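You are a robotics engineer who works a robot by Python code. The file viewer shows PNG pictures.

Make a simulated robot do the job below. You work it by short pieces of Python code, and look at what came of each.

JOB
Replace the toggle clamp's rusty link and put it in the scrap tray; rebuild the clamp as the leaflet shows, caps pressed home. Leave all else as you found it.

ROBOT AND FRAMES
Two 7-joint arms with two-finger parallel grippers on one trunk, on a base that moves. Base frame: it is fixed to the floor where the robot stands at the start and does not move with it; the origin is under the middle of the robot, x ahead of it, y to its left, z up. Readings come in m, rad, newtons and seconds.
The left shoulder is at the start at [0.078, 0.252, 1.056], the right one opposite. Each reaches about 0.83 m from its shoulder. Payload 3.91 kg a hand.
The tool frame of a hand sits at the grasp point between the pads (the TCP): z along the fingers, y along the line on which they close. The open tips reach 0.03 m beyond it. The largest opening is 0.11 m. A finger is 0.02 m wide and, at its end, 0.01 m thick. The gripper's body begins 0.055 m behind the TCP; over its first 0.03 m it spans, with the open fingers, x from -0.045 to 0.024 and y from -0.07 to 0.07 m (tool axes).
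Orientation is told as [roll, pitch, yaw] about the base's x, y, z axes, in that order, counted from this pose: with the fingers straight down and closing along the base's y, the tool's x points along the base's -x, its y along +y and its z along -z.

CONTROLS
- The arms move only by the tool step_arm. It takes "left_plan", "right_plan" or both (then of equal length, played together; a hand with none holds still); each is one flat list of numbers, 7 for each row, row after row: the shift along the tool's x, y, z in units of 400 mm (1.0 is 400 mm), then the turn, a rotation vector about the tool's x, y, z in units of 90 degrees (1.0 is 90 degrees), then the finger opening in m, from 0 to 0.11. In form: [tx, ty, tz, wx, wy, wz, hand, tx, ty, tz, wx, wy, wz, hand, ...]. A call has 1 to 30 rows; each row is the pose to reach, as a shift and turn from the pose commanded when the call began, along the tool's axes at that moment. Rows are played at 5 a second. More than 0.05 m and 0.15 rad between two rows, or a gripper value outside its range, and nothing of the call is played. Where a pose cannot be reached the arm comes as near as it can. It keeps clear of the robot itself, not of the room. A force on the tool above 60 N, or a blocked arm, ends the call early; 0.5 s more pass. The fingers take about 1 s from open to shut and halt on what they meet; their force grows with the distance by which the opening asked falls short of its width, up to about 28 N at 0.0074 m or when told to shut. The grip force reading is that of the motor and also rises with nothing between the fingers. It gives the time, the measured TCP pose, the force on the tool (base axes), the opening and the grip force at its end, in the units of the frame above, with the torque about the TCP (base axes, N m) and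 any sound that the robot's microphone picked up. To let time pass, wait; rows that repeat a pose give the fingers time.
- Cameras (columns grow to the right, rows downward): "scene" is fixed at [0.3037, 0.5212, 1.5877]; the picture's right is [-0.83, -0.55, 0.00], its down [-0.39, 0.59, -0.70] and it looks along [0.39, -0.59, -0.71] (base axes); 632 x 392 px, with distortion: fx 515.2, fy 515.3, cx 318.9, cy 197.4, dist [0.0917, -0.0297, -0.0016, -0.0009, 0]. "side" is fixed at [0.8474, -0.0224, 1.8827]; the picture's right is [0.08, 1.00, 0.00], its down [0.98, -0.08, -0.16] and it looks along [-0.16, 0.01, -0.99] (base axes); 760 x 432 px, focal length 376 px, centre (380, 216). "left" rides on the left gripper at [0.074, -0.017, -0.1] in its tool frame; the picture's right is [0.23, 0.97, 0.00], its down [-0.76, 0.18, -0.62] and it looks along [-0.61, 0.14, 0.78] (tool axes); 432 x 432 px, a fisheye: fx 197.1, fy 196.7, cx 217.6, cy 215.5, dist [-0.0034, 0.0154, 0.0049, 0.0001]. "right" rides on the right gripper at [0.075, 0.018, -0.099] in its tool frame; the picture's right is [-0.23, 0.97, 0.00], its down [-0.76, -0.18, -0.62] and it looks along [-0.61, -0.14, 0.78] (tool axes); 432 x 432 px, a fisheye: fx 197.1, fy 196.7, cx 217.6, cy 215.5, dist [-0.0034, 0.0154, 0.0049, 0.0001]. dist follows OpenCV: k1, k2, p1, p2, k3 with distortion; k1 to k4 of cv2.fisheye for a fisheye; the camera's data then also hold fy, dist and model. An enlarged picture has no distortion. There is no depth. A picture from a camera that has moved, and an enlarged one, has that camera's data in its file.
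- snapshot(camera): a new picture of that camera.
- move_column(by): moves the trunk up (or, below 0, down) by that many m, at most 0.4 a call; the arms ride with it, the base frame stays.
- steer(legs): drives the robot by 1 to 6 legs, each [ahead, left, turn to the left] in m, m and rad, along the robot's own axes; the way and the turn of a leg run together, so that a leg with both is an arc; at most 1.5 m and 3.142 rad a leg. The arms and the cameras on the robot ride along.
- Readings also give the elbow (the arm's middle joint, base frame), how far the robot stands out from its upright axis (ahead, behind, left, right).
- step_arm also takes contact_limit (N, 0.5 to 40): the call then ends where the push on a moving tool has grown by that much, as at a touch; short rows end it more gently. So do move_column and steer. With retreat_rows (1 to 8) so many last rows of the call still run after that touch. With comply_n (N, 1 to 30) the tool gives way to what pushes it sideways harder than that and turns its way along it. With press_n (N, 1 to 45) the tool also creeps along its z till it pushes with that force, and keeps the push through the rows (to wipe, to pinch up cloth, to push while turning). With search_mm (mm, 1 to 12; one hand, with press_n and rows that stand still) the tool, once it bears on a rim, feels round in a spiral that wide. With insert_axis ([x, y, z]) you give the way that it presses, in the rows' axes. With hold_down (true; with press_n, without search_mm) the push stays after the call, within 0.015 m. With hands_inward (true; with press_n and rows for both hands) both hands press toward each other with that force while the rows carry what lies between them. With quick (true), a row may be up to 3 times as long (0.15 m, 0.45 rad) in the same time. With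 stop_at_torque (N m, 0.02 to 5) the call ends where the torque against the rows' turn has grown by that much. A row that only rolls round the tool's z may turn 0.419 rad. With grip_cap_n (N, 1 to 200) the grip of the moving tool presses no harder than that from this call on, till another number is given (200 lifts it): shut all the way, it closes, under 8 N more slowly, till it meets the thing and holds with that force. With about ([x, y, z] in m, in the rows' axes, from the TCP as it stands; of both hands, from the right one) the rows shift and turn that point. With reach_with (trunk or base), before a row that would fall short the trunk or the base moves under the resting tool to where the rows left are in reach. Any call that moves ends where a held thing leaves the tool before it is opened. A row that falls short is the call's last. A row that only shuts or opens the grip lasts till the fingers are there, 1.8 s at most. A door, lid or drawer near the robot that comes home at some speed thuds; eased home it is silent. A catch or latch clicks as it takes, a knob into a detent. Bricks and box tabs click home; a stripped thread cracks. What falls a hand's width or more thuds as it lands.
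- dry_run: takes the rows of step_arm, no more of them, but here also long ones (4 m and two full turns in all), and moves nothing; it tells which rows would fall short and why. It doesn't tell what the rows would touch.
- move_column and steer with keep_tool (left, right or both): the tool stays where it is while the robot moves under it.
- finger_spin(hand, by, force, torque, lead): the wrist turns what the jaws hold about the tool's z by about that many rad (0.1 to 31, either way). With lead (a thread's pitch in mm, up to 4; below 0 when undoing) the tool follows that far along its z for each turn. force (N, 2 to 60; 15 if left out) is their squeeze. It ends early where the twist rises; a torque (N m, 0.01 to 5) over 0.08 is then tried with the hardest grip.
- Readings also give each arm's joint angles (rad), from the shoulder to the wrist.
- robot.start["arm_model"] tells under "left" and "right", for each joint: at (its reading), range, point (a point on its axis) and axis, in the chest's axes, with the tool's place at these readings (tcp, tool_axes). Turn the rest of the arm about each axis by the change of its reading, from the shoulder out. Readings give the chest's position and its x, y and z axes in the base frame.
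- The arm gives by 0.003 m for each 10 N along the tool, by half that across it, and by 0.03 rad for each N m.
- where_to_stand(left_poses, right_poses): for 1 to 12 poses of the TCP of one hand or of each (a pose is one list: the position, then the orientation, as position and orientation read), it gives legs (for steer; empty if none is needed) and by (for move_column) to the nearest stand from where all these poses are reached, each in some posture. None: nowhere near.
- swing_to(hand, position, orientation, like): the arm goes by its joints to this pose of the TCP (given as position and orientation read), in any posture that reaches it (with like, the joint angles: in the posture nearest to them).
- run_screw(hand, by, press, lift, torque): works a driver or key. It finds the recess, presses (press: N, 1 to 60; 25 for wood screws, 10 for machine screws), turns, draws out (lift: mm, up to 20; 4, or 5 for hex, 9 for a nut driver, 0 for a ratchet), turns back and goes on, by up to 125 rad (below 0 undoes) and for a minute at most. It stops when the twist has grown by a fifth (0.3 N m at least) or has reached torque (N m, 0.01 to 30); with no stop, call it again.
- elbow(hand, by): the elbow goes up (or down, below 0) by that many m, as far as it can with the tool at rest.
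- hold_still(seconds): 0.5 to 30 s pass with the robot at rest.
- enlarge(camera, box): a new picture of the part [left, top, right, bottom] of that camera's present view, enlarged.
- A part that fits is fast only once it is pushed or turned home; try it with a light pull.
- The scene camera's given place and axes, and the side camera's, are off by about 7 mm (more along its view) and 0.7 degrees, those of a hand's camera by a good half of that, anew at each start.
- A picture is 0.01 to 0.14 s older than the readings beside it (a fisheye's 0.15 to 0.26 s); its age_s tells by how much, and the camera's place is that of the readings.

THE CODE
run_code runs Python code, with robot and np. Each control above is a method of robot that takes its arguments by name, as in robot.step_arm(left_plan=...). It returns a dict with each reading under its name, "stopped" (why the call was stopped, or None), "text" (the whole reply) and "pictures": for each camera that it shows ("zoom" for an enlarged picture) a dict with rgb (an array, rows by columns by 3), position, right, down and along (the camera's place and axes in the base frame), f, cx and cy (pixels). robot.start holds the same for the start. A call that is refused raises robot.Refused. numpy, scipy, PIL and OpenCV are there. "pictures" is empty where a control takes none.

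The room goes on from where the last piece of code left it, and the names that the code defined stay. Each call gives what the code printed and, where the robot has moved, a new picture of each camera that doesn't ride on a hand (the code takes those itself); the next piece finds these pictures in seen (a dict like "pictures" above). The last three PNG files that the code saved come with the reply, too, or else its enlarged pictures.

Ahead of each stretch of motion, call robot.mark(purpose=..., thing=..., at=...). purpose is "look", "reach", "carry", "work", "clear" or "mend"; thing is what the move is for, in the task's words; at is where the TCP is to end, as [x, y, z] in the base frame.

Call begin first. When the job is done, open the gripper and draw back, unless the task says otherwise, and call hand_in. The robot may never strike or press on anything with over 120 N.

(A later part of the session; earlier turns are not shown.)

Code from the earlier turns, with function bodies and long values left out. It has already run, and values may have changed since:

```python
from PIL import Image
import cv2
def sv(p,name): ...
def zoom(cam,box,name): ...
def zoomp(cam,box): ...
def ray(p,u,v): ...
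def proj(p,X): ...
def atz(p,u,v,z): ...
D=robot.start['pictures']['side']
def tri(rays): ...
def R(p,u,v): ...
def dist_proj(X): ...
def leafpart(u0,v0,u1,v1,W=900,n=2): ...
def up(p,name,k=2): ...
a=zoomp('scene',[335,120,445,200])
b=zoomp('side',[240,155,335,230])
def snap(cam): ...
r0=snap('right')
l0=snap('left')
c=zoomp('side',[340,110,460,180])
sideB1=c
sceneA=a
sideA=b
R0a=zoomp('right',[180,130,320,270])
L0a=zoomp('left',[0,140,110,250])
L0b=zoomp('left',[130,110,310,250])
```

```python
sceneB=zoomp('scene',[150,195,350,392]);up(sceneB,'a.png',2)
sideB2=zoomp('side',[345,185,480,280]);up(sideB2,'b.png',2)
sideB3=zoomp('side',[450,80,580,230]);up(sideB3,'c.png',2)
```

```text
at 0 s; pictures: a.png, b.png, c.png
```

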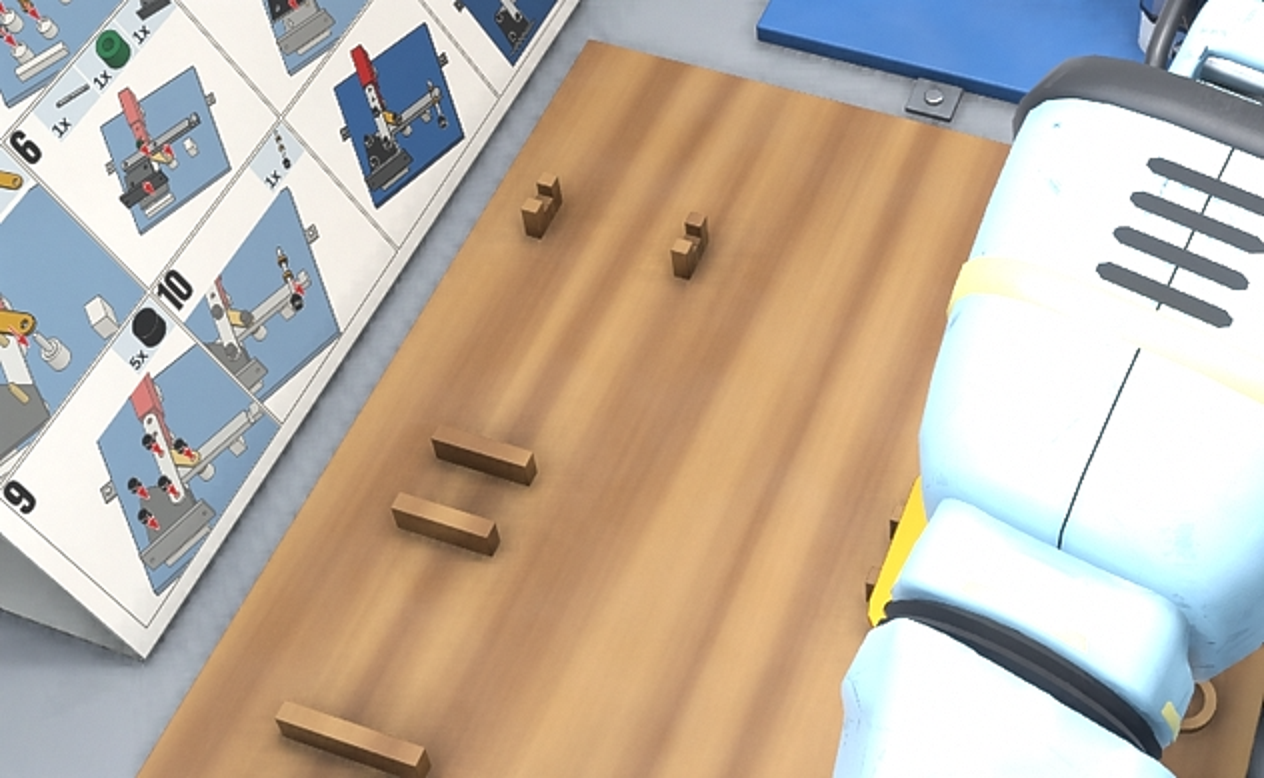

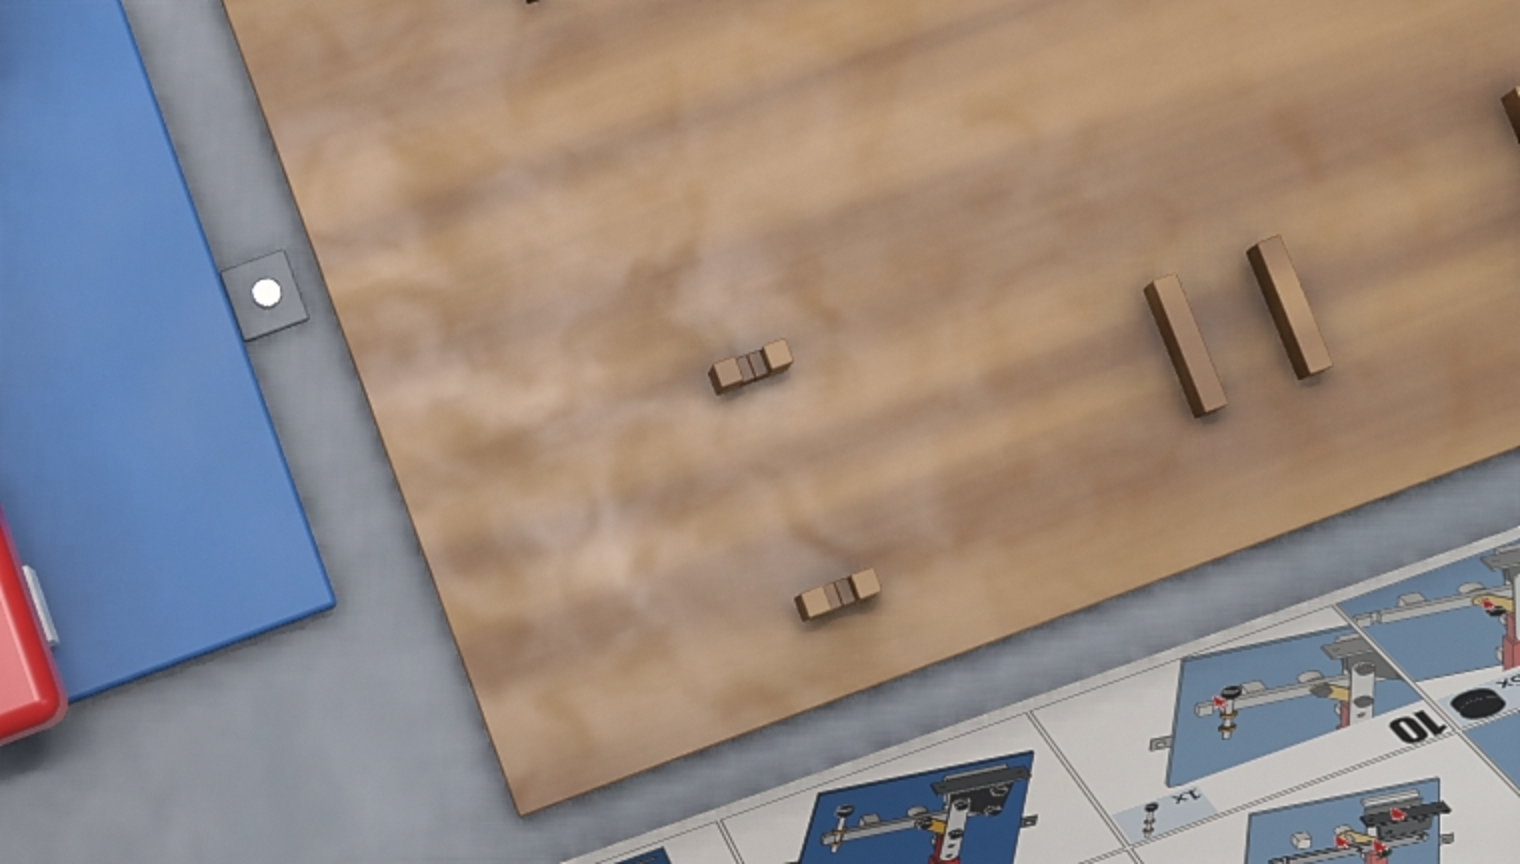

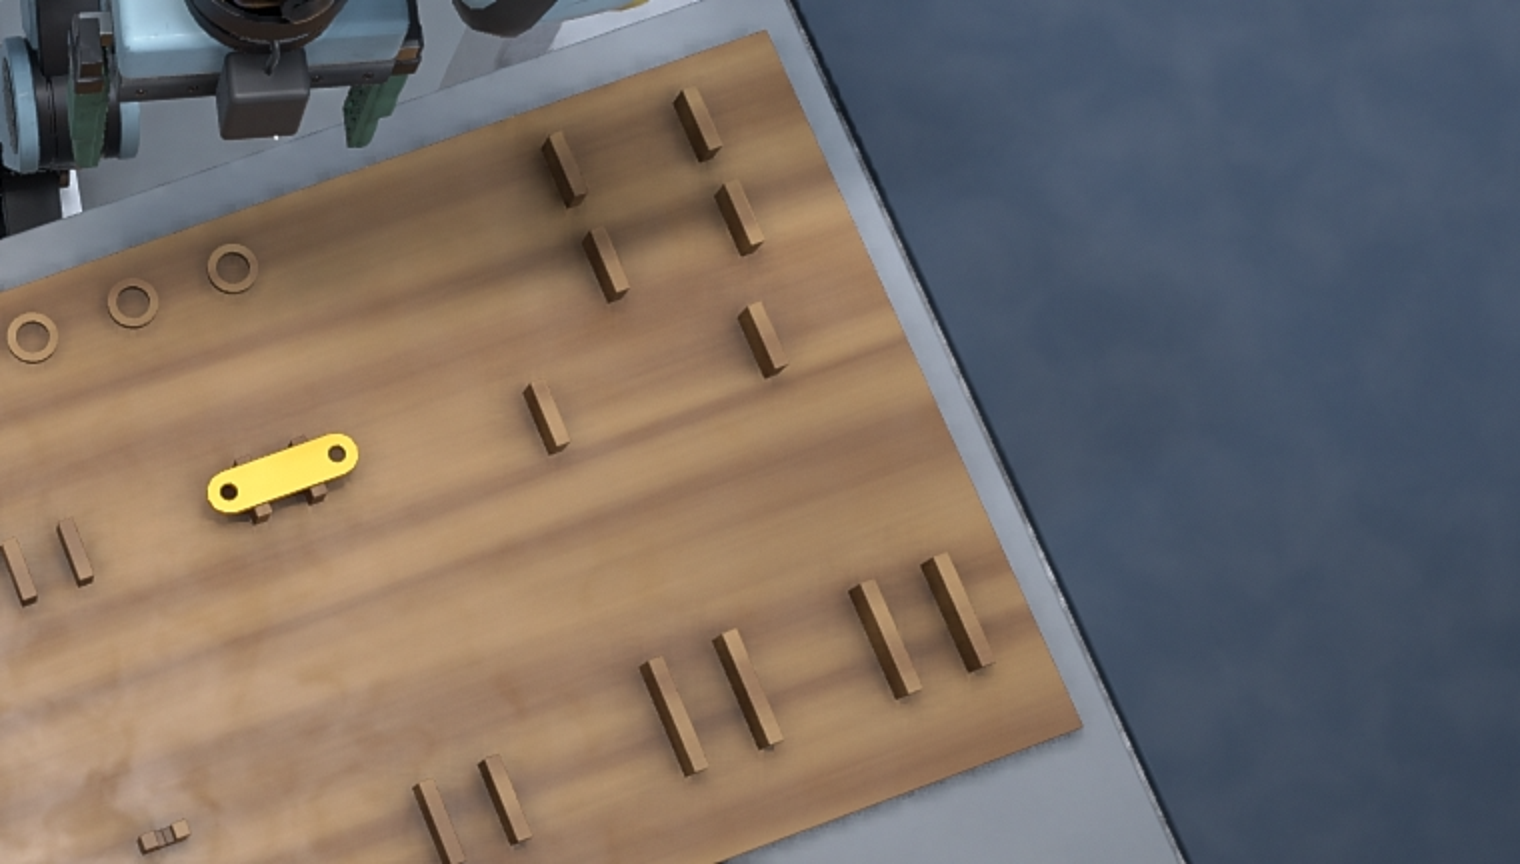

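```python
R0b=zoomp('right',[120,140,310,230]);up(R0b,'a.png',3)
R0c=zoomp('right',[300,110,420,210]);up(R0c,'b.png',3)
sceneC=zoomp('scene',[190,85,380,275]);up(sceneC,'c.png',2)
```

```text
at 0 s; pictures: a.png, b.png, c.png
```

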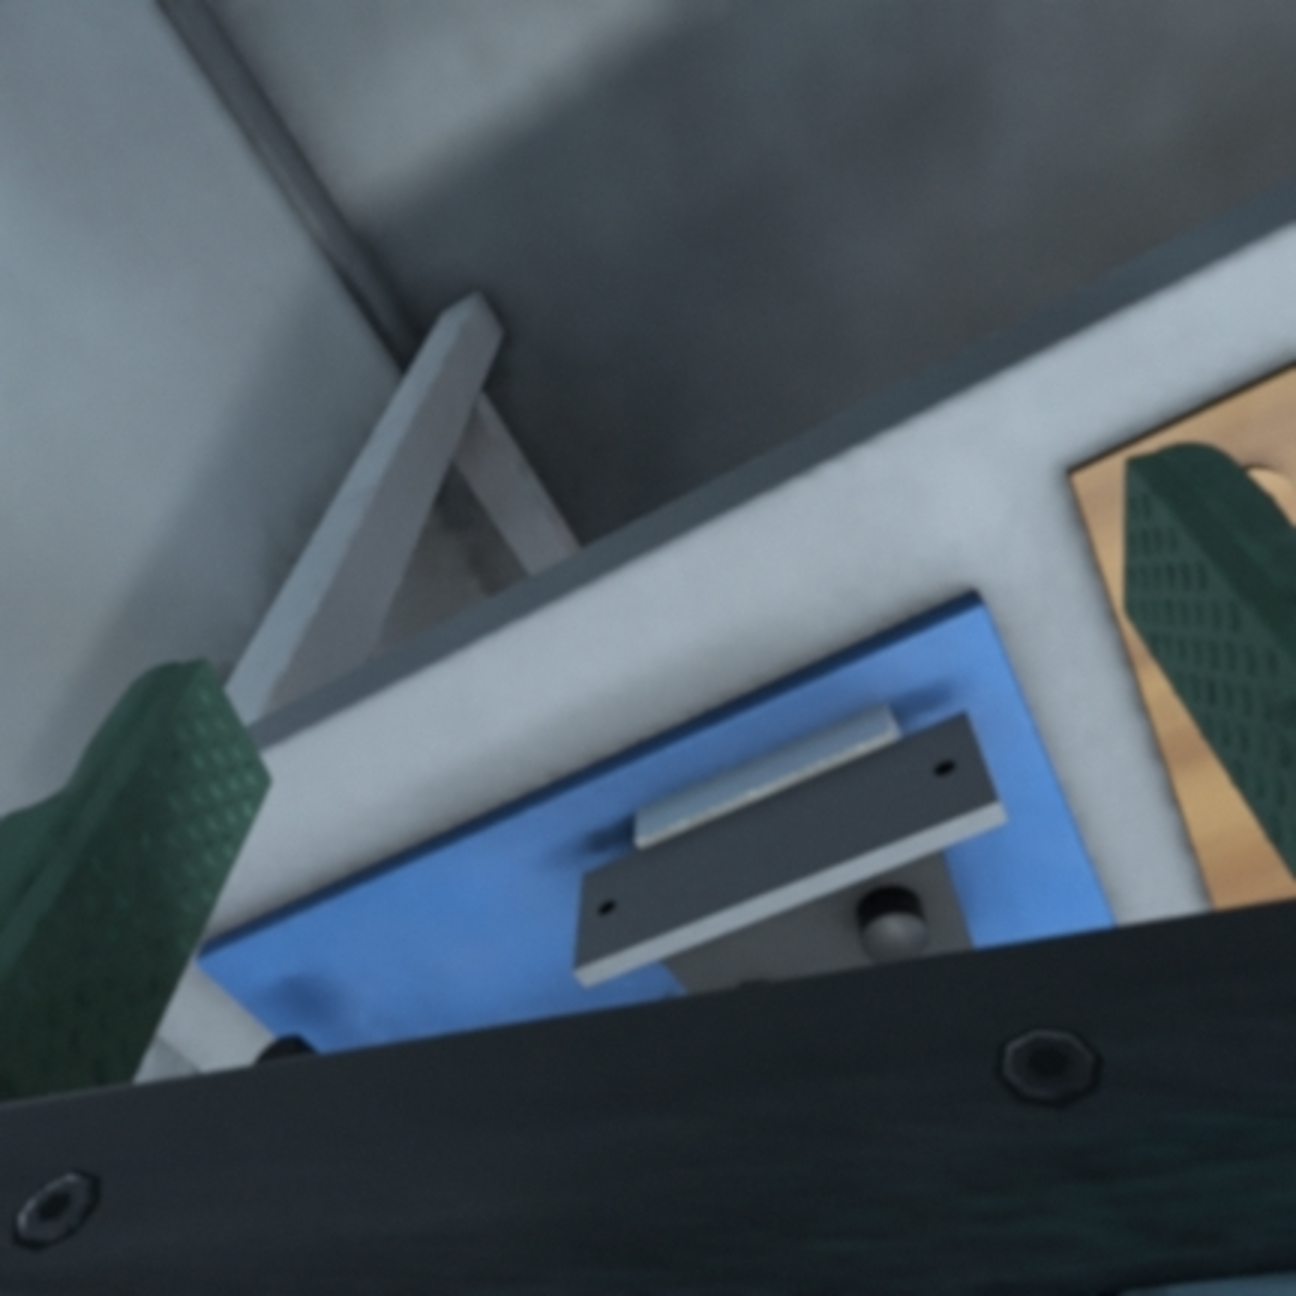

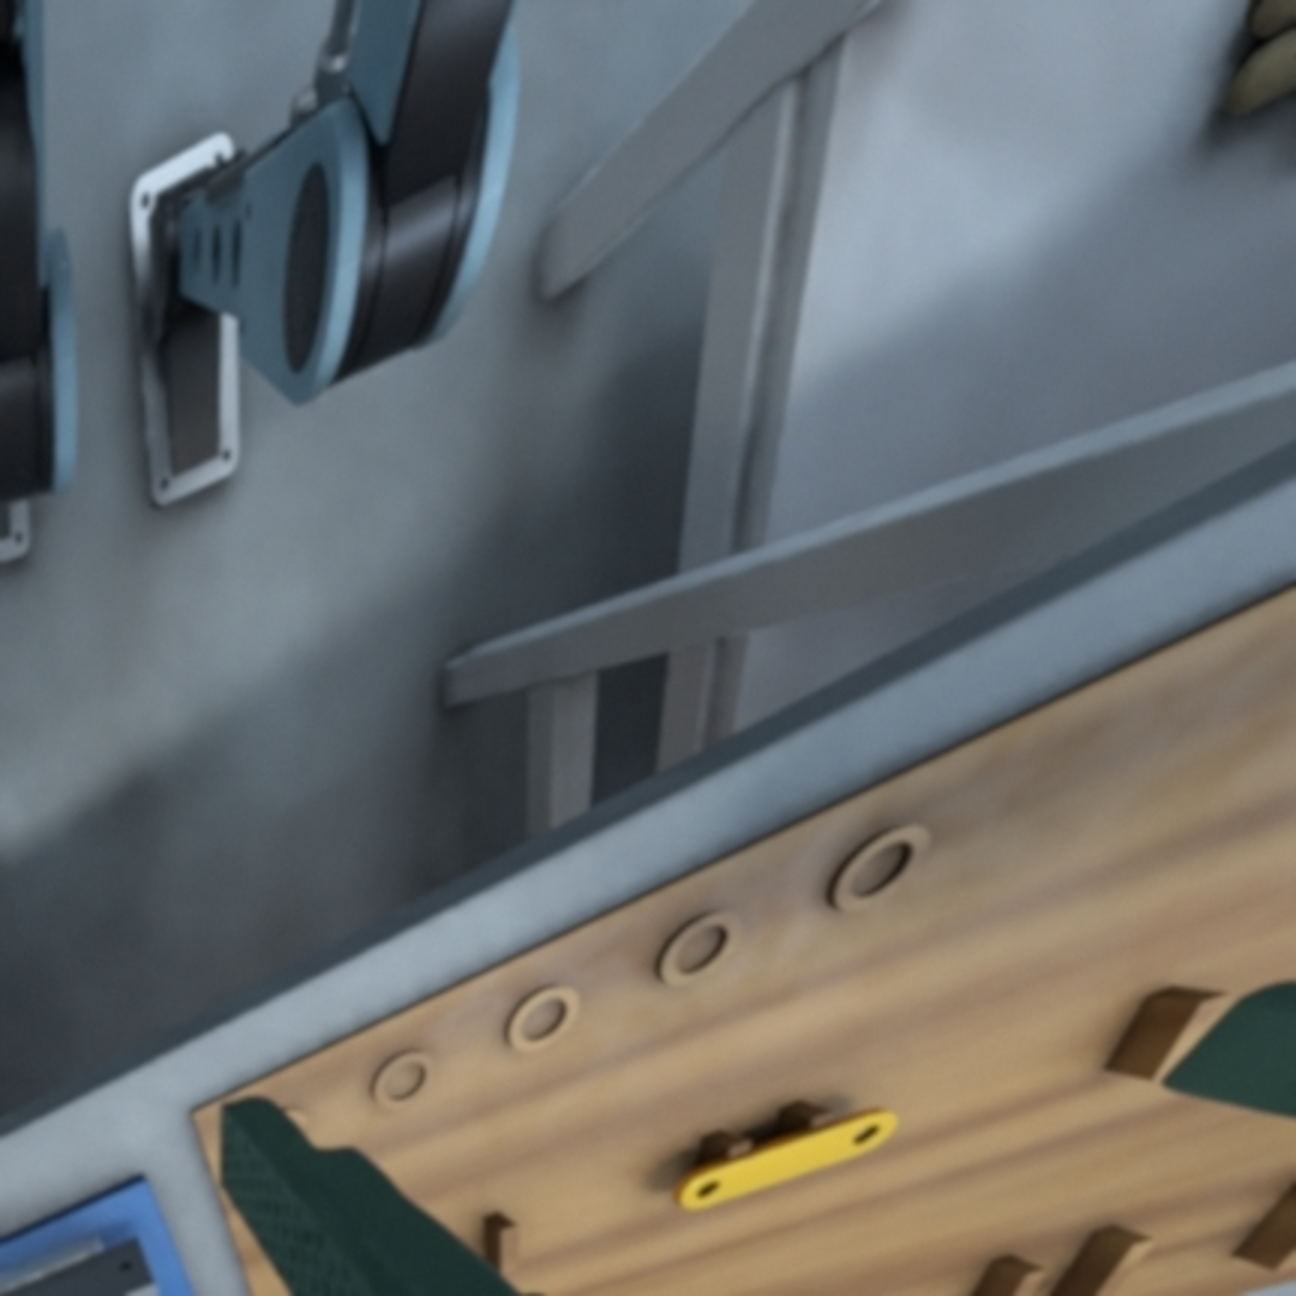

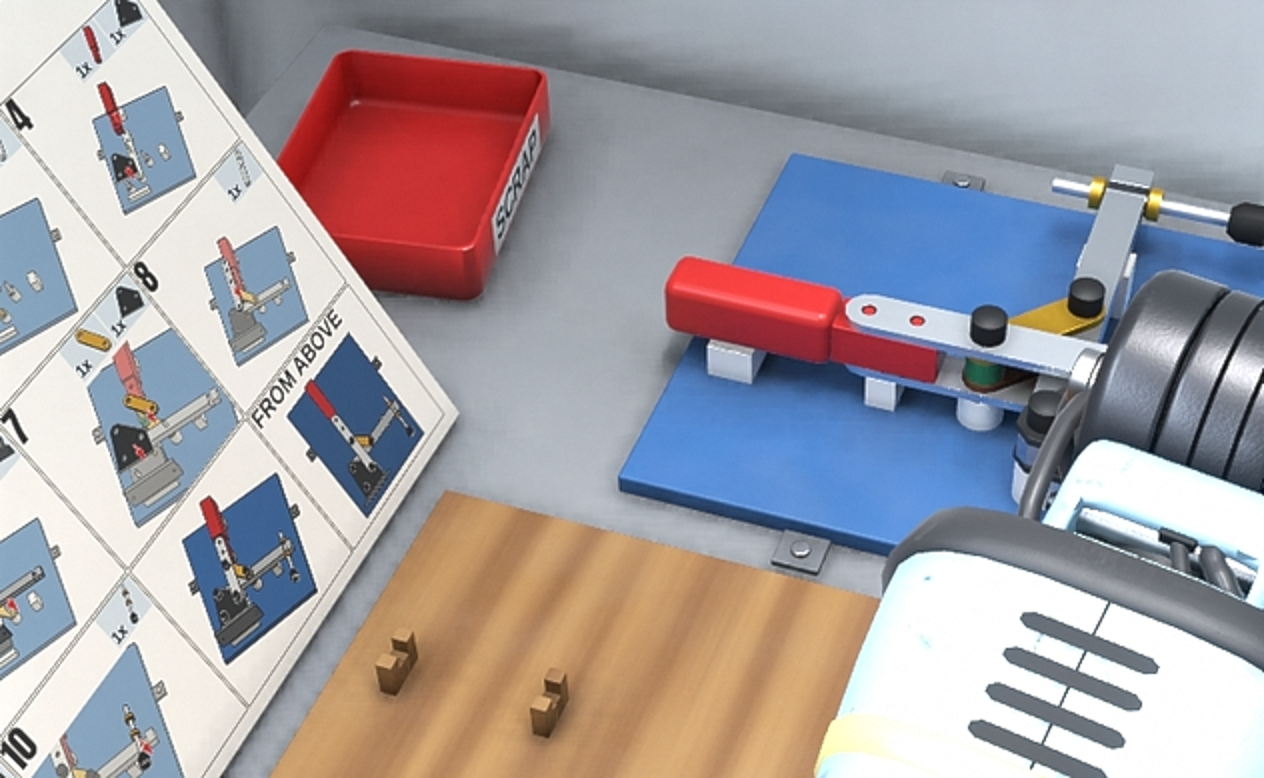

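```python
from scipy.spatial.transform import Rotation as Rot
from scipy.optimize import least_squares
np.set_printoptions(precision=4,suppress=True,linewidth=160)
R0=np.diag([-1.,1,-1])
def Rof(o): return Rot.from_euler('xyz',o).as_matrix()@R0
def oof(Rm): return Rot.from_matrix(Rm@R0).as_euler('xyz')
def camR(p): 
    M=np.stack([p['right'],p['down'],p['along']],1);u,s,vt=np.linalg.svd(M);return u@vt
TC={}
for h,p in (('right',r0),('left',l0)):
    Rt=Rof(robot.start[h+'_orientation']);t=np.array(robot.start[h+'_position'])
    TC[h]=(Rt.T@camR(p),Rt.T@(p['position']-t)); print(h,TC[h],robot.start[h+'_orientation'])
OBS=[]  # name,cam,R,t,f,cx,cy,u,v,sigma
def add(cam,p,k,d,sig=0.7):
    for n,(U,V) in d.items():
        if n.startswith('tip'): Rm,t=TC[cam]
        else: Rm,t=camR(p),np.array(p['position'])
        OBS.append((n,cam,Rm,t,p['f'],p['cx'],p['cy'],U/k,V/k,sig))
add('side',sideA,2,dict(Bnr=(204,368),Fnr=(724,171),Ffr=(731,196),Fnl=(1200,7),Ffl=(1208,31),cA=(1084,158),cB=(916,287),cC=(1151,372),cD=(799,496),cE=(1020,590),h1=(1075,742),h2=(1110,842),an=(283,650),af=(310,735)))
add('scene',sceneA,2,dict(Bnr=(1212,274),cD=(693,348),cE=(461,415),cC=(598,618),h1=(290,423),h2=(176,398),an=(853,70),af=(762,53)))
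add('right',R0a,3,dict(Fnr=(202,953),Ffr=(217,975),Fnl=(770,728),Ffl=(781,750),cA=(630,908),Bnl=(749,461),Wnr=(864,290)))
add('right',R0a,3,{'tip+1+1_0.11':(940,268),'tip-1+1_0.11':(937,472)})
add('right',R0b,3,{'tip+1-1_0.11':(204,659),'tip-1-1_0.11':(272,781),'Bnr':(197,961)})
add('right',R0c,3,dict(r2=(401,1080),r3=(543,1018),r4=(700,949),r5=(882,868),n1=(708,1189),n2=(866,1134)))
add('left',L0b,3,{'r3':(256,454),'r4':(489,444),'r5':(725,433),'n1':(551,880),'n2':(757,873),'tip+1-1_0.11':(168,586),'tip-1-1_0.11':(172,722),'tip+1+1_0.11':(1047,768),'tip-1+1_0.11':(988,882)})
add('side',sideB1,2,dict(r1=(186,502),r2=(404,427),r3=(621,352),r4=(836,277),r5=(1050,204),n1=(1041,683),n2=(1273,601),Wnr=(10,444)))
add('left',L0a,3,dict(Bnr=(130,948),Bnl=(635,927),Fnr=(281,1018),Ffr=(295,1030),Fnl=(531,1008),Ffl=(541,1021),r1=(766,934),r2=(868,930),cA=(492,1060),cB=(425,1100),cC=(567,1150),cD=(416,1153),cE=(535,1207),Wnr=(677,879)),0.9)
add('scene',sceneB,2,dict(Wfr=(589,40),Bfl=(757,27),bolt=(934,95),k1r=(696,219),k1l=(682,246),k2r=(548,179),k2l=(533,205),g1=(484,443),g2=(445,511),g3=(353,728)))
add('side',sideB2,2,dict(Wfr=(521,814),Bfl=(334,602),bolt=(266,292),k1r=(725,371),k1l=(777,353),k2r=(813,601),k2l=(865,583),g1=(1190,341),g2=(1295,303)))
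add('side',sideB3,2,dict(g3=(680,713),Wfl=(1083,727),Wnl=(767,30),r5=(233,268)))
ZG={'r':['r1','r2','r3','r4','r5'],'W':['Wnr','Wfr','Wfl','Wnl'],'B':['Bnr','Bnl','Bfl'],'F':['Fnr','Ffr','Fnl','Ffl'],'n':['n1','n2'],'g':['g1','g2','g3'],'k':['k1r','k1l','k2r','k2l'],'cl':['cA','cC','cD'],'ch':['cB','cE'],'h':['h1','h2'],'a':['an','af']}
CAMS=['scene','side','left','right'];COR={c:np.zeros(6) for c in CAMS};P={};TIP=np.array([0.01,0.03]);PRI=[]
def tippt(n,T): return np.array([int(n[3:5])*T[0],int(n[5:7])*float(n.split('_')[1])/2,T[1]])
def BA(verbose=True):
    global TIP
    names=sorted({o[0] for o in OBS if not o[0].startswith('tip')})
    for n in names:
        if n not in P:
            o=[o for o in OBS if o[0]==n][0];d=o[2]@np.array([(o[7]-o[5])/o[4],(o[8]-o[6])/o[4],1]);P[n]=o[3]+d*(0.85-o[3][2])/d[2]
    x0=np.concatenate([COR[c] for c in CAMS]+[TIP]+[P[n] for n in names]);ix={n:26+3*i for i,n in enumerate(names)}
    def res(x):
        r=[];dR={c:Rot.from_rotvec(x[6*i+3:6*i+6]).as_matrix() for i,c in enumerate(CAMS)}
        for n,c,Rm,t,f,cx,cy,u,v,s in OBS:
            i=CAMS.index(c);X=tippt(n,x[24:26]) if n.startswith('tip') else x[ix[n]:ix[n]+3]
            q=dR[c].T@(Rm.T@(X-t)-x[6*i:6*i+3]);r+=[(cx+f*q[0]/q[2]-u)/s,(cy+f*q[1]/q[2]-v)/s]
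        for i,c in enumerate(CAMS):
            k=1 if i<2 else 0.55
            r+=list(x[6*i:6*i+3]/(np.array([.005,.005,.008])*k))+list(x[6*i+3:6*i+6]/(0.009*k))
        r+=[(x[24]-0.01)/0.002,(x[25]-0.03)/0.0007]
        for g in ZG.values():
            z=[x[ix[n]+2] for n in g if n in ix];r+=list((np.array(z)-np.mean(z))/0.0001)
        for n,dv,val,s in PRI: r.append((x[ix[n]:ix[n]+3]@dv-val)/s)
        return np.array(r)
    s=least_squares(res,x0,loss='soft_l1',f_scale=1.5,x_scale=1e-3);x=s.x
    for i,c in enumerate(CAMS):COR[c]=x[6*i:6*i+6]
    TIP=x[24:26]
    sd=np.sqrt(np.diag(np.linalg.pinv(s.jac.T@s.jac)))
    for n in names:P[n]=x[ix[n]:ix[n]+3]
    r=res(x);print('rms',np.sqrt(np.mean(r[:2*len(OBS)]**2)),'TIP',TIP)
    for i,c in enumerate(CAMS):print(c,COR[c],sd[6*i:6*i+6])
    for i,o in enumerate(OBS):
        if np.hypot(*r[2*i:2*i+2])>2.5:print('  out',i,o[0],o[1],r[2*i:2*i+2])
    if verbose:
        for n in names:print(n,P[n],sd[ix[n]:ix[n]+3])
BA()
```

```text
right (array([[-0.2259, -0.7624, -0.6064],
       [ 0.9741, -0.1775, -0.1399],
       [-0.001 , -0.6224,  0.7827]]), array([ 0.0748,  0.0161, -0.099 ])) [-0.001, -0.001, -0.001]
left (array([[ 0.2275, -0.7618, -0.6065],
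       [ 0.9738,  0.1781,  0.1417],
       [ 0.0001, -0.6228,  0.7824]]), array([ 0.0739, -0.0187, -0.1012])) [-0.001, 0.0, 0.002]
rms 0.4178185153065948 TIP [0.0093 0.03  ]
scene [ 0.0018  0.0058 -0.0035 -0.0034 -0.0031 -0.0056] [0.0028 0.0037 0.0024 0.0035 0.0028 0.0024]
side [ 0.0041  0.0023 -0.0048  0.0037  0.0054 -0.0031] [0.0033 0.0036 0.0021 0.0034 0.0029 0.0022]
left [ 0.0041 -0.0005 -0.0003 -0.0009 -0.0073  0.0021] [0.0004 0.0007 0.0006 0.0035 0.0021 0.0016]
right [ 0.0039  0.0063  0.0069 -0.0031 -0.0089 -0.0026] [0.0004 0.0006 0.0006 0.0033 0.0025 0.0014]
Bfl [ 0.7703 -0.046   0.8255] [0.0013 0.0009 0.0014]
Bnl [ 0.4816 -0.125   0.8255] [0.0009 0.0005 0.0014]
Bnr [ 0.5554 -0.3962  0.8255] [0.0012 0.0011 0.0014]
Ffl [ 0.5083 -0.1331  0.886 ] [0.0008 0.0004 0.0011]
Ffr [ 0.5403 -0.2491  0.886 ] [0.0009 0.0006 0.0011]
Fnl [ 0.5023 -0.1348  0.886 ] [0.0008 0.0004 0.0011]
Fnr [ 0.5339 -0.2505  0.886 ] [0.0009 0.0006 0.0011]
Wfl [0.6887 0.556  0.8208] [0.0018 0.0018 0.0014]
Wfr [0.8395 0.0062 0.8208] [0.0014 0.0011 0.0014]
Wnl [0.302  0.4508 0.8208] [0.0016 0.0015 0.0014]
Wnr [ 0.4531 -0.1007  0.8208] [0.0007 0.0004 0.0014]
af [ 0.6593 -0.3572  0.8705] [0.0013 0.001  0.0014]
an [ 0.6386 -0.363   0.8705] [0.0012 0.001  0.0014]
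bolt [ 0.6708 -0.0602  0.8215] [0.0011 0.0008 0.0017]
cA [ 0.5383 -0.1643  0.8887] [0.0009 0.0005 0.0012]
cB [ 0.5682 -0.2046  0.8935] [0.001  0.0006 0.0013]
cC [ 0.5921 -0.1513  0.8887] [0.0009 0.0006 0.0012]
cD [ 0.6152 -0.2354  0.8887] [0.001  0.0007 0.0012]
cE [ 0.6429 -0.1842  0.8935] [0.001  0.0007 0.0013]
g1 [0.7121 0.2248 0.8389] [0.0013 0.0011 0.0018]
g2 [0.703  0.2585 0.8389] [0.0013 0.0011 0.0018]
g3 [0.6681 0.3474 0.8389] [0.0014 0.0013 0.0018]
h1 [ 0.6778 -0.175   0.8811] [0.0011 0.0007 0.0013]
h2 [ 0.702  -0.1682  0.8811] [0.0011 0.0008 0.0013]
k1l [0.706  0.0966 0.8406] [0.0012 0.0009 0.0015]
k1r [0.7103 0.0801 0.8405] [0.0012 0.0009 0.0015]
k2l [0.7787 0.1164 0.8405] [0.0013 0.0011 0.0015]
k2r [0.783  0.1001 0.8405] [0.0013 0.0011 0.0015]
n1 [0.5387 0.1369 0.8426] [0.0009 0.0006 0.0014]
n2 [0.5232 0.1931 0.8426] [0.0009 0.0006 0.0014]
r1 [ 0.4726 -0.0595  0.8256] [0.0008 0.0005 0.0014]
r2 [ 0.458  -0.0063  0.8256] [0.0007 0.0005 0.0014]
r3 [0.4434 0.0472 0.8256] [0.0007 0.0004 0.0014]
r4 [0.4288 0.1004 0.8256] [0.0007 0.0005 0.0014]
r5 [0.4142 0.1538 0.8256] [0.0007 0.0005 0.0014]
at 0 s; pictures: none, as the robot has not moved
```

```python
def fix(cam,p):
    q=dict(p);Rm=camR(p);c=COR[cam];q['position']=np.array(p['position'])+Rm@c[:3];Rn=Rm@Rot.from_rotvec(c[3:]).as_matrix()
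    q['right'],q['down'],q['along']=Rn.T;return q
d=P['Wfr']-P['Wnr'];e=P['Wnl']-P['Wnr'];f=P['Bfl']-P['Bnl'];g=P['h2']-P['cB']
print(np.degrees([np.arctan2(d[1],d[0]),np.arctan2(-e[0],e[1]),np.arctan2(f[1],f[0]),np.arctan2(g[1],g[0])]))
TH=np.radians(15.27);RT=Rot.from_euler('z',TH).as_matrix()
def W(x,y=None,z=None):
    v=np.array([x,y,z]) if y is not None else np.asarray(x);return v@RT.T
def Tb(X): return np.asarray(X)@RT
for n in P:print(n,Tb(P[n]))
def ortho(p,x0,x1,y0,y1,z,res=0.0002,grid=0.01,name=None):
    xs=np.arange(x1,x0,-res)-res/2;ys=np.arange(y1,y0,-res)-res/2
    Y,X=np.meshgrid(ys,xs);Q=W(np.stack([X,Y,np.full_like(X,z)],-1))
    uv=(proj(p,Q)-0.5).astype(np.float32);im=cv2.remap(p['rgb'],uv[...,0],uv[...,1],cv2.INTER_CUBIC)
    if grid:
        ov=im.copy()
        for x in np.arange(np.ceil(x0/grid),np.floor(x1/grid)+1)*grid:
            r=int(round((x1-x)/res));cv2.line(ov,(0,r),(im.shape[1],r),(0,255,0),1)
        for y in np.arange(np.ceil(y0/grid),np.floor(y1/grid)+1)*grid:
            c=int(round((y1-y)/res));cv2.line(ov,(c,0),(c,im.shape[0]),(0,255,0),1)
        im=cv2.addWeighted(im,.75,ov,.25,0)
        for x in np.arange(np.ceil(x0/grid),np.floor(x1/grid)+1)*grid:
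            cv2.putText(im,'%d'%round(x*1000),(2,int((x1-x)/res)-2),0,0.45,(255,0,255),1)
        for y in np.arange(np.ceil(y0/grid),np.floor(y1/grid)+1)*grid:
            cv2.putText(im,'%d'%round(y*1000),(int((y1-y)/res)+2,12),0,0.4,(255,0,255),1)
    if name:Image.fromarray(im).save(name)
    return im
sideA2=zoomp('side',[235,150,345,255])
ortho(fix('side',sideA2),0.43,0.70,-0.56,-0.24,0.8755,name='a.png')
ortho(fix('side',D),0.3,1.1,-0.65,0.55,0.839,res=0.0008,grid=0.05,name='b.png')
sT=zoomp('side',[280,300,380,395]);up(sT,'c.png',1)
```

```text
[15.4634 15.3166 15.3094 15.2231]
Bfl [ 0.7309 -0.2473  0.8255]
Bnl [ 0.4317 -0.2475  0.8255]
Bnr [ 0.4314 -0.5285  0.8255]
Ffl [ 0.4553 -0.2623  0.886 ]
Ffr [ 0.4556 -0.3826  0.886 ]
Fnl [ 0.4491 -0.2623  0.886 ]
Fnr [ 0.4491 -0.3822  0.886 ]
Wfl [0.8108 0.3549 0.8208]
Wfr [ 0.8115 -0.2151  0.8208]
Wnl [0.4101 0.3554 0.8208]
Wnr [ 0.4106 -0.2164  0.8208]
af [ 0.542  -0.5182  0.8705]
an [ 0.5204 -0.5184  0.8705]
bolt [ 0.6313 -0.2347  0.8215]
cA [ 0.476  -0.3003  0.8887]
cB [ 0.4943 -0.3471  0.8935]
cC [ 0.5314 -0.3019  0.8887]
cD [ 0.5314 -0.3891  0.8887]
cE [ 0.5717 -0.347   0.8935]
g1 [0.7461 0.0293 0.8389]
g2 [0.7463 0.0643 0.8389]
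g3 [0.736  0.1592 0.8389]
h1 [ 0.6077 -0.3473  0.8811]
h2 [ 0.6329 -0.3472  0.8811]
k1l [ 0.7065 -0.0928  0.8406]
k1r [ 0.7063 -0.1098  0.8405]
k2l [ 0.7819 -0.0928  0.8405]
k2r [ 0.7817 -0.1096  0.8405]
n1 [ 0.5557 -0.0098  0.8426]
n2 [0.5556 0.0485 0.8426]
r1 [ 0.4402 -0.1818  0.8256]
r2 [ 0.4402 -0.1267  0.8256]
r3 [ 0.4402 -0.0713  0.8256]
r4 [ 0.4401 -0.016   0.8256]
r5 [0.44   0.0393 0.8256]
at 0 s; pictures: a.png, b.png, c.png
```

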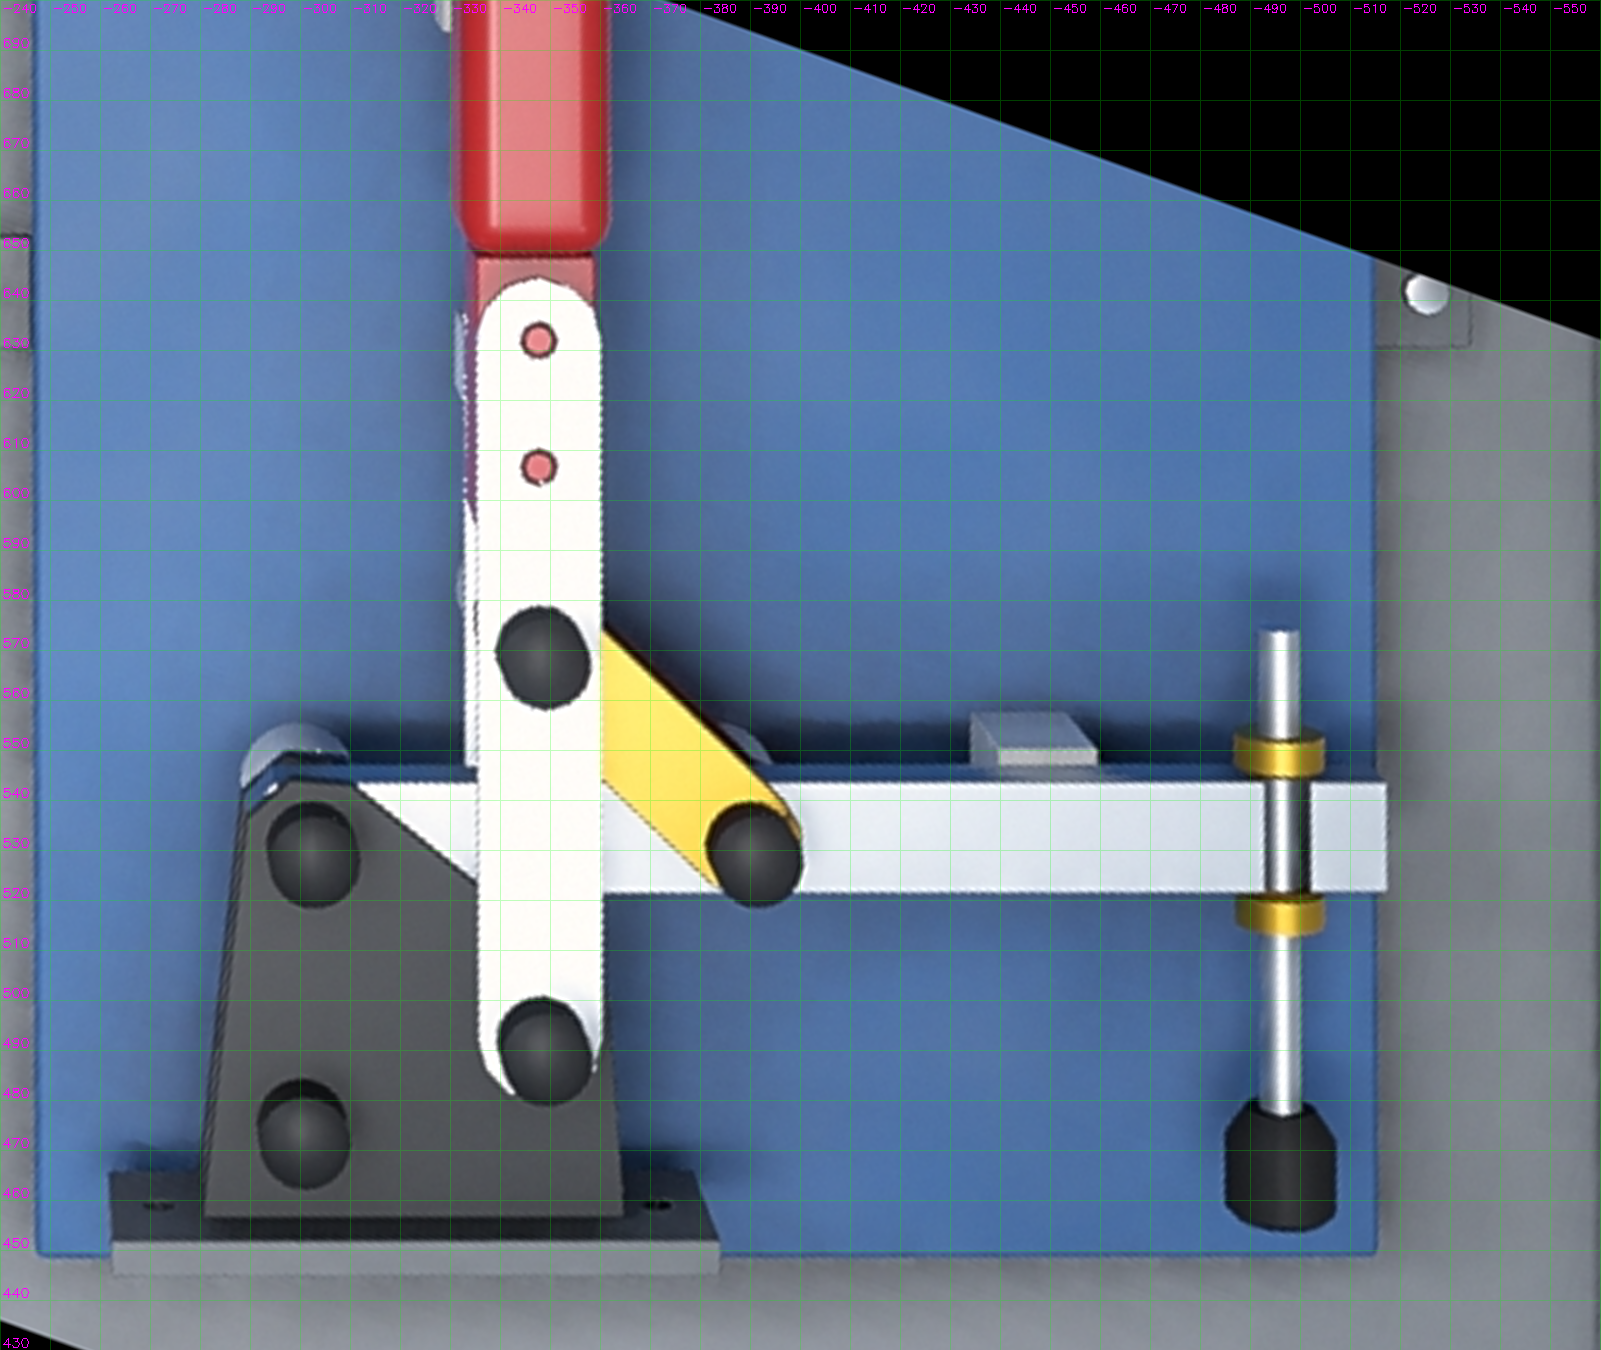

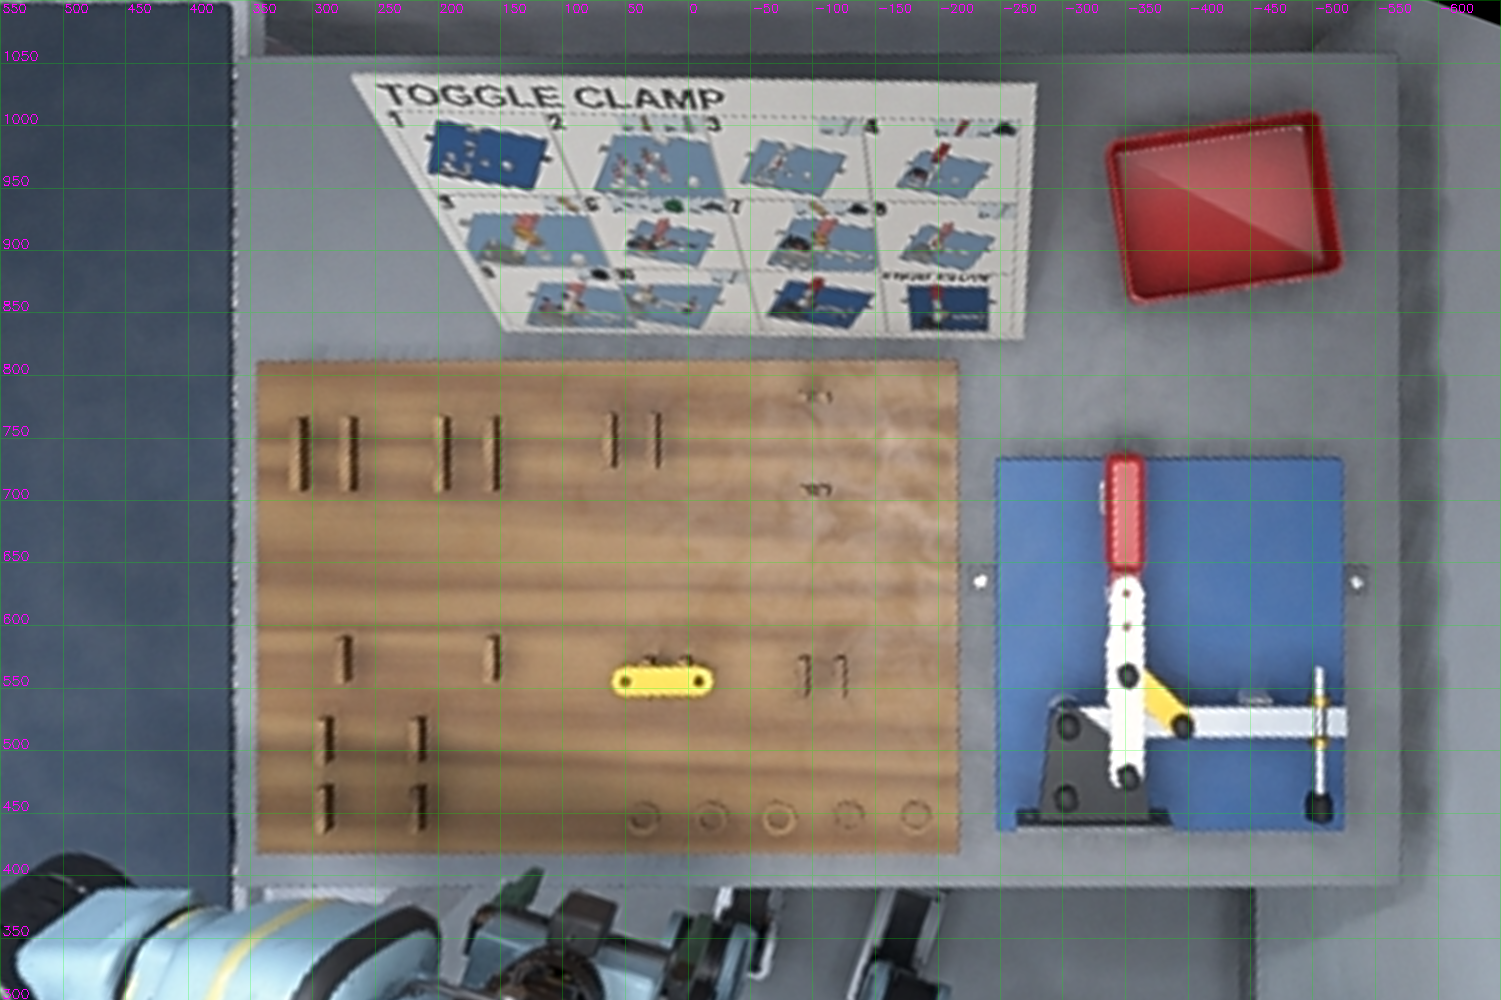

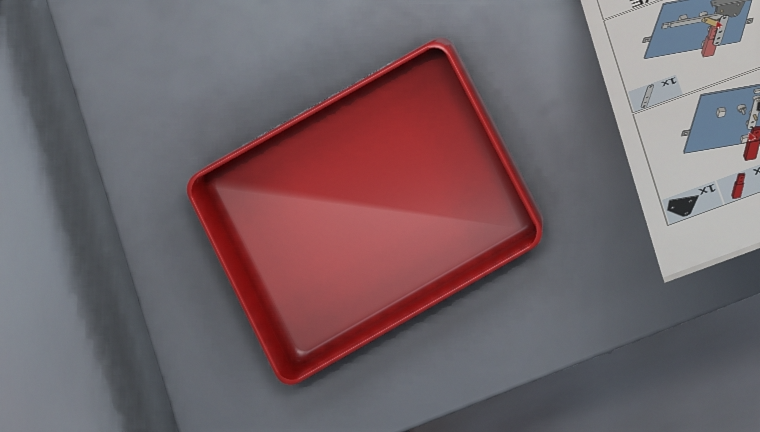

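```python
fR=fix('right',R0b);fD=fix('side',D);fA=fix('side',sideA);fL=fix('left',L0a)
print('wall',Tb(atz(fR,185,0,0)),Tb(atz(fR,415,340,0)),Tb(atz(fL,497,0,0)),Tb(atz(fL,785,770,0)),Tb(atz(fA,415,0,0)),Tb(atz(fA,450,95,0)))
print('leg',Tb(atz(fR,480,292,0)))
def pose(x,y,z,yaw=0,pitch=0): 
    return list(W(x,y,z))+[0,np.radians(pitch),TH+np.radians(yaw)]
tests={'caps':[pose(.476,-.3,.91),pose(.572,-.347,.915),pose(.531,-.389,.91)],
'spindle':[pose(.5,-.497,.895),pose(.72,-.101,.865)],
'arm+':[pose(.531,-.42,.893,90)],'arm-':[pose(.531,-.42,.893,-90)],
'link':[pose(.551,-.368,.885,46),pose(.556,-.108,.87,90),pose(.556,.02,.87,90)],
'armrest':[pose(.574,.216,.873,90)],'strap':[pose(.508,.254,.87,90)],'plate':[pose(.736,.178,.87,0)],'plate2':[pose(.746,.047,.87,0)],
'tray':[pose(.92,-.425,.86,46)],'tray2':[pose(.90,-.425,.87,0,-30)]}
for k,v in tests.items():
    print(k,'R',robot.where_to_stand(right_poses=v)['text'].replace('\n',' | '))
    print(k,'L',robot.where_to_stand(left_poses=v)['text'].replace('\n',' | '))
a=zoomp('side',[110,0,430,180]);up(a,'a.png',2)
```

```text
wall [ 0.2624 -0.3591  0.    ] [ 1.6664 -0.129   0.    ] [-0.1815  0.3887  0.    ] [-4.288  -4.1593  0.    ] [ 0.0642 -0.4369  0.    ] [ 0.1598 -0.4346  0.    ]
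leg [1.5182 0.1339 0.    ]
caps R legs: [[0.075, 0.0, 0.0]] | by: 0.0
caps L legs: [[0.15, -0.15, 0.0]] | by: 0.0
spindle R legs: [[0.225, 0.075, 0.0]] | by: 0.0
spindle L legs: [[0.225, -0.225, 0.0]] | by: 0.1
arm+ R legs: [[0.075, 0.0, 0.0]] | by: 0.0
arm+ L legs: [[0.15, -0.225, 0.0]] | by: 0.0
arm- R legs: [[0.075, 0.0, 0.0]] | by: 0.0
arm- L legs: [[0.15, -0.225, 0.0]] | by: 0.0
link R legs: [[0.075, 0.15, 0.0]] | by: 0.0
link L legs: [[0.15, -0.15, 0.0]] | by: 0.0
armrest R legs: [[0.075, 0.075, 0.0], [0.0, 0.0, 0.524]] | by: 0.0
armrest L legs: [] | by: 0.0
strap R legs: [[0.15, 0.15, 0.0], [0.0, 0.0, 0.262]] | by: 0.1
strap L legs: [] | by: 0.0
plate R legs: [[0.15, 0.15, 0.0], [0.0, 0.0, 0.524]] | by: 0.0
plate L legs: [[0.075, 0.075, 0.0]] | by: 0.0
plate2 R legs: [[0.15, 0.15, 0.0], [0.0, 0.0, 0.262]] | by: -0.1
plate2 L legs: [[0.15, 0.0, 0.0]] | by: 0.0
tray R legs: [[0.3, -0.075, 0.0], [0.0, 0.0, 0.524]] | by: 0.0
tray L legs: [[0.225, -0.15, 0.0], [0.0, 0.0, -1.047]] | by: 0.0
tray2 R legs: [[0.225, 0.0, 0.0], [0.0, 0.0, 0.262]] | by: -0.1
tray2 L legs: [[0.225, -0.225, 0.0], [0.0, 0.0, -0.524]] | by: 0.0
at 0 s; pictures: scene, side, a.png
```

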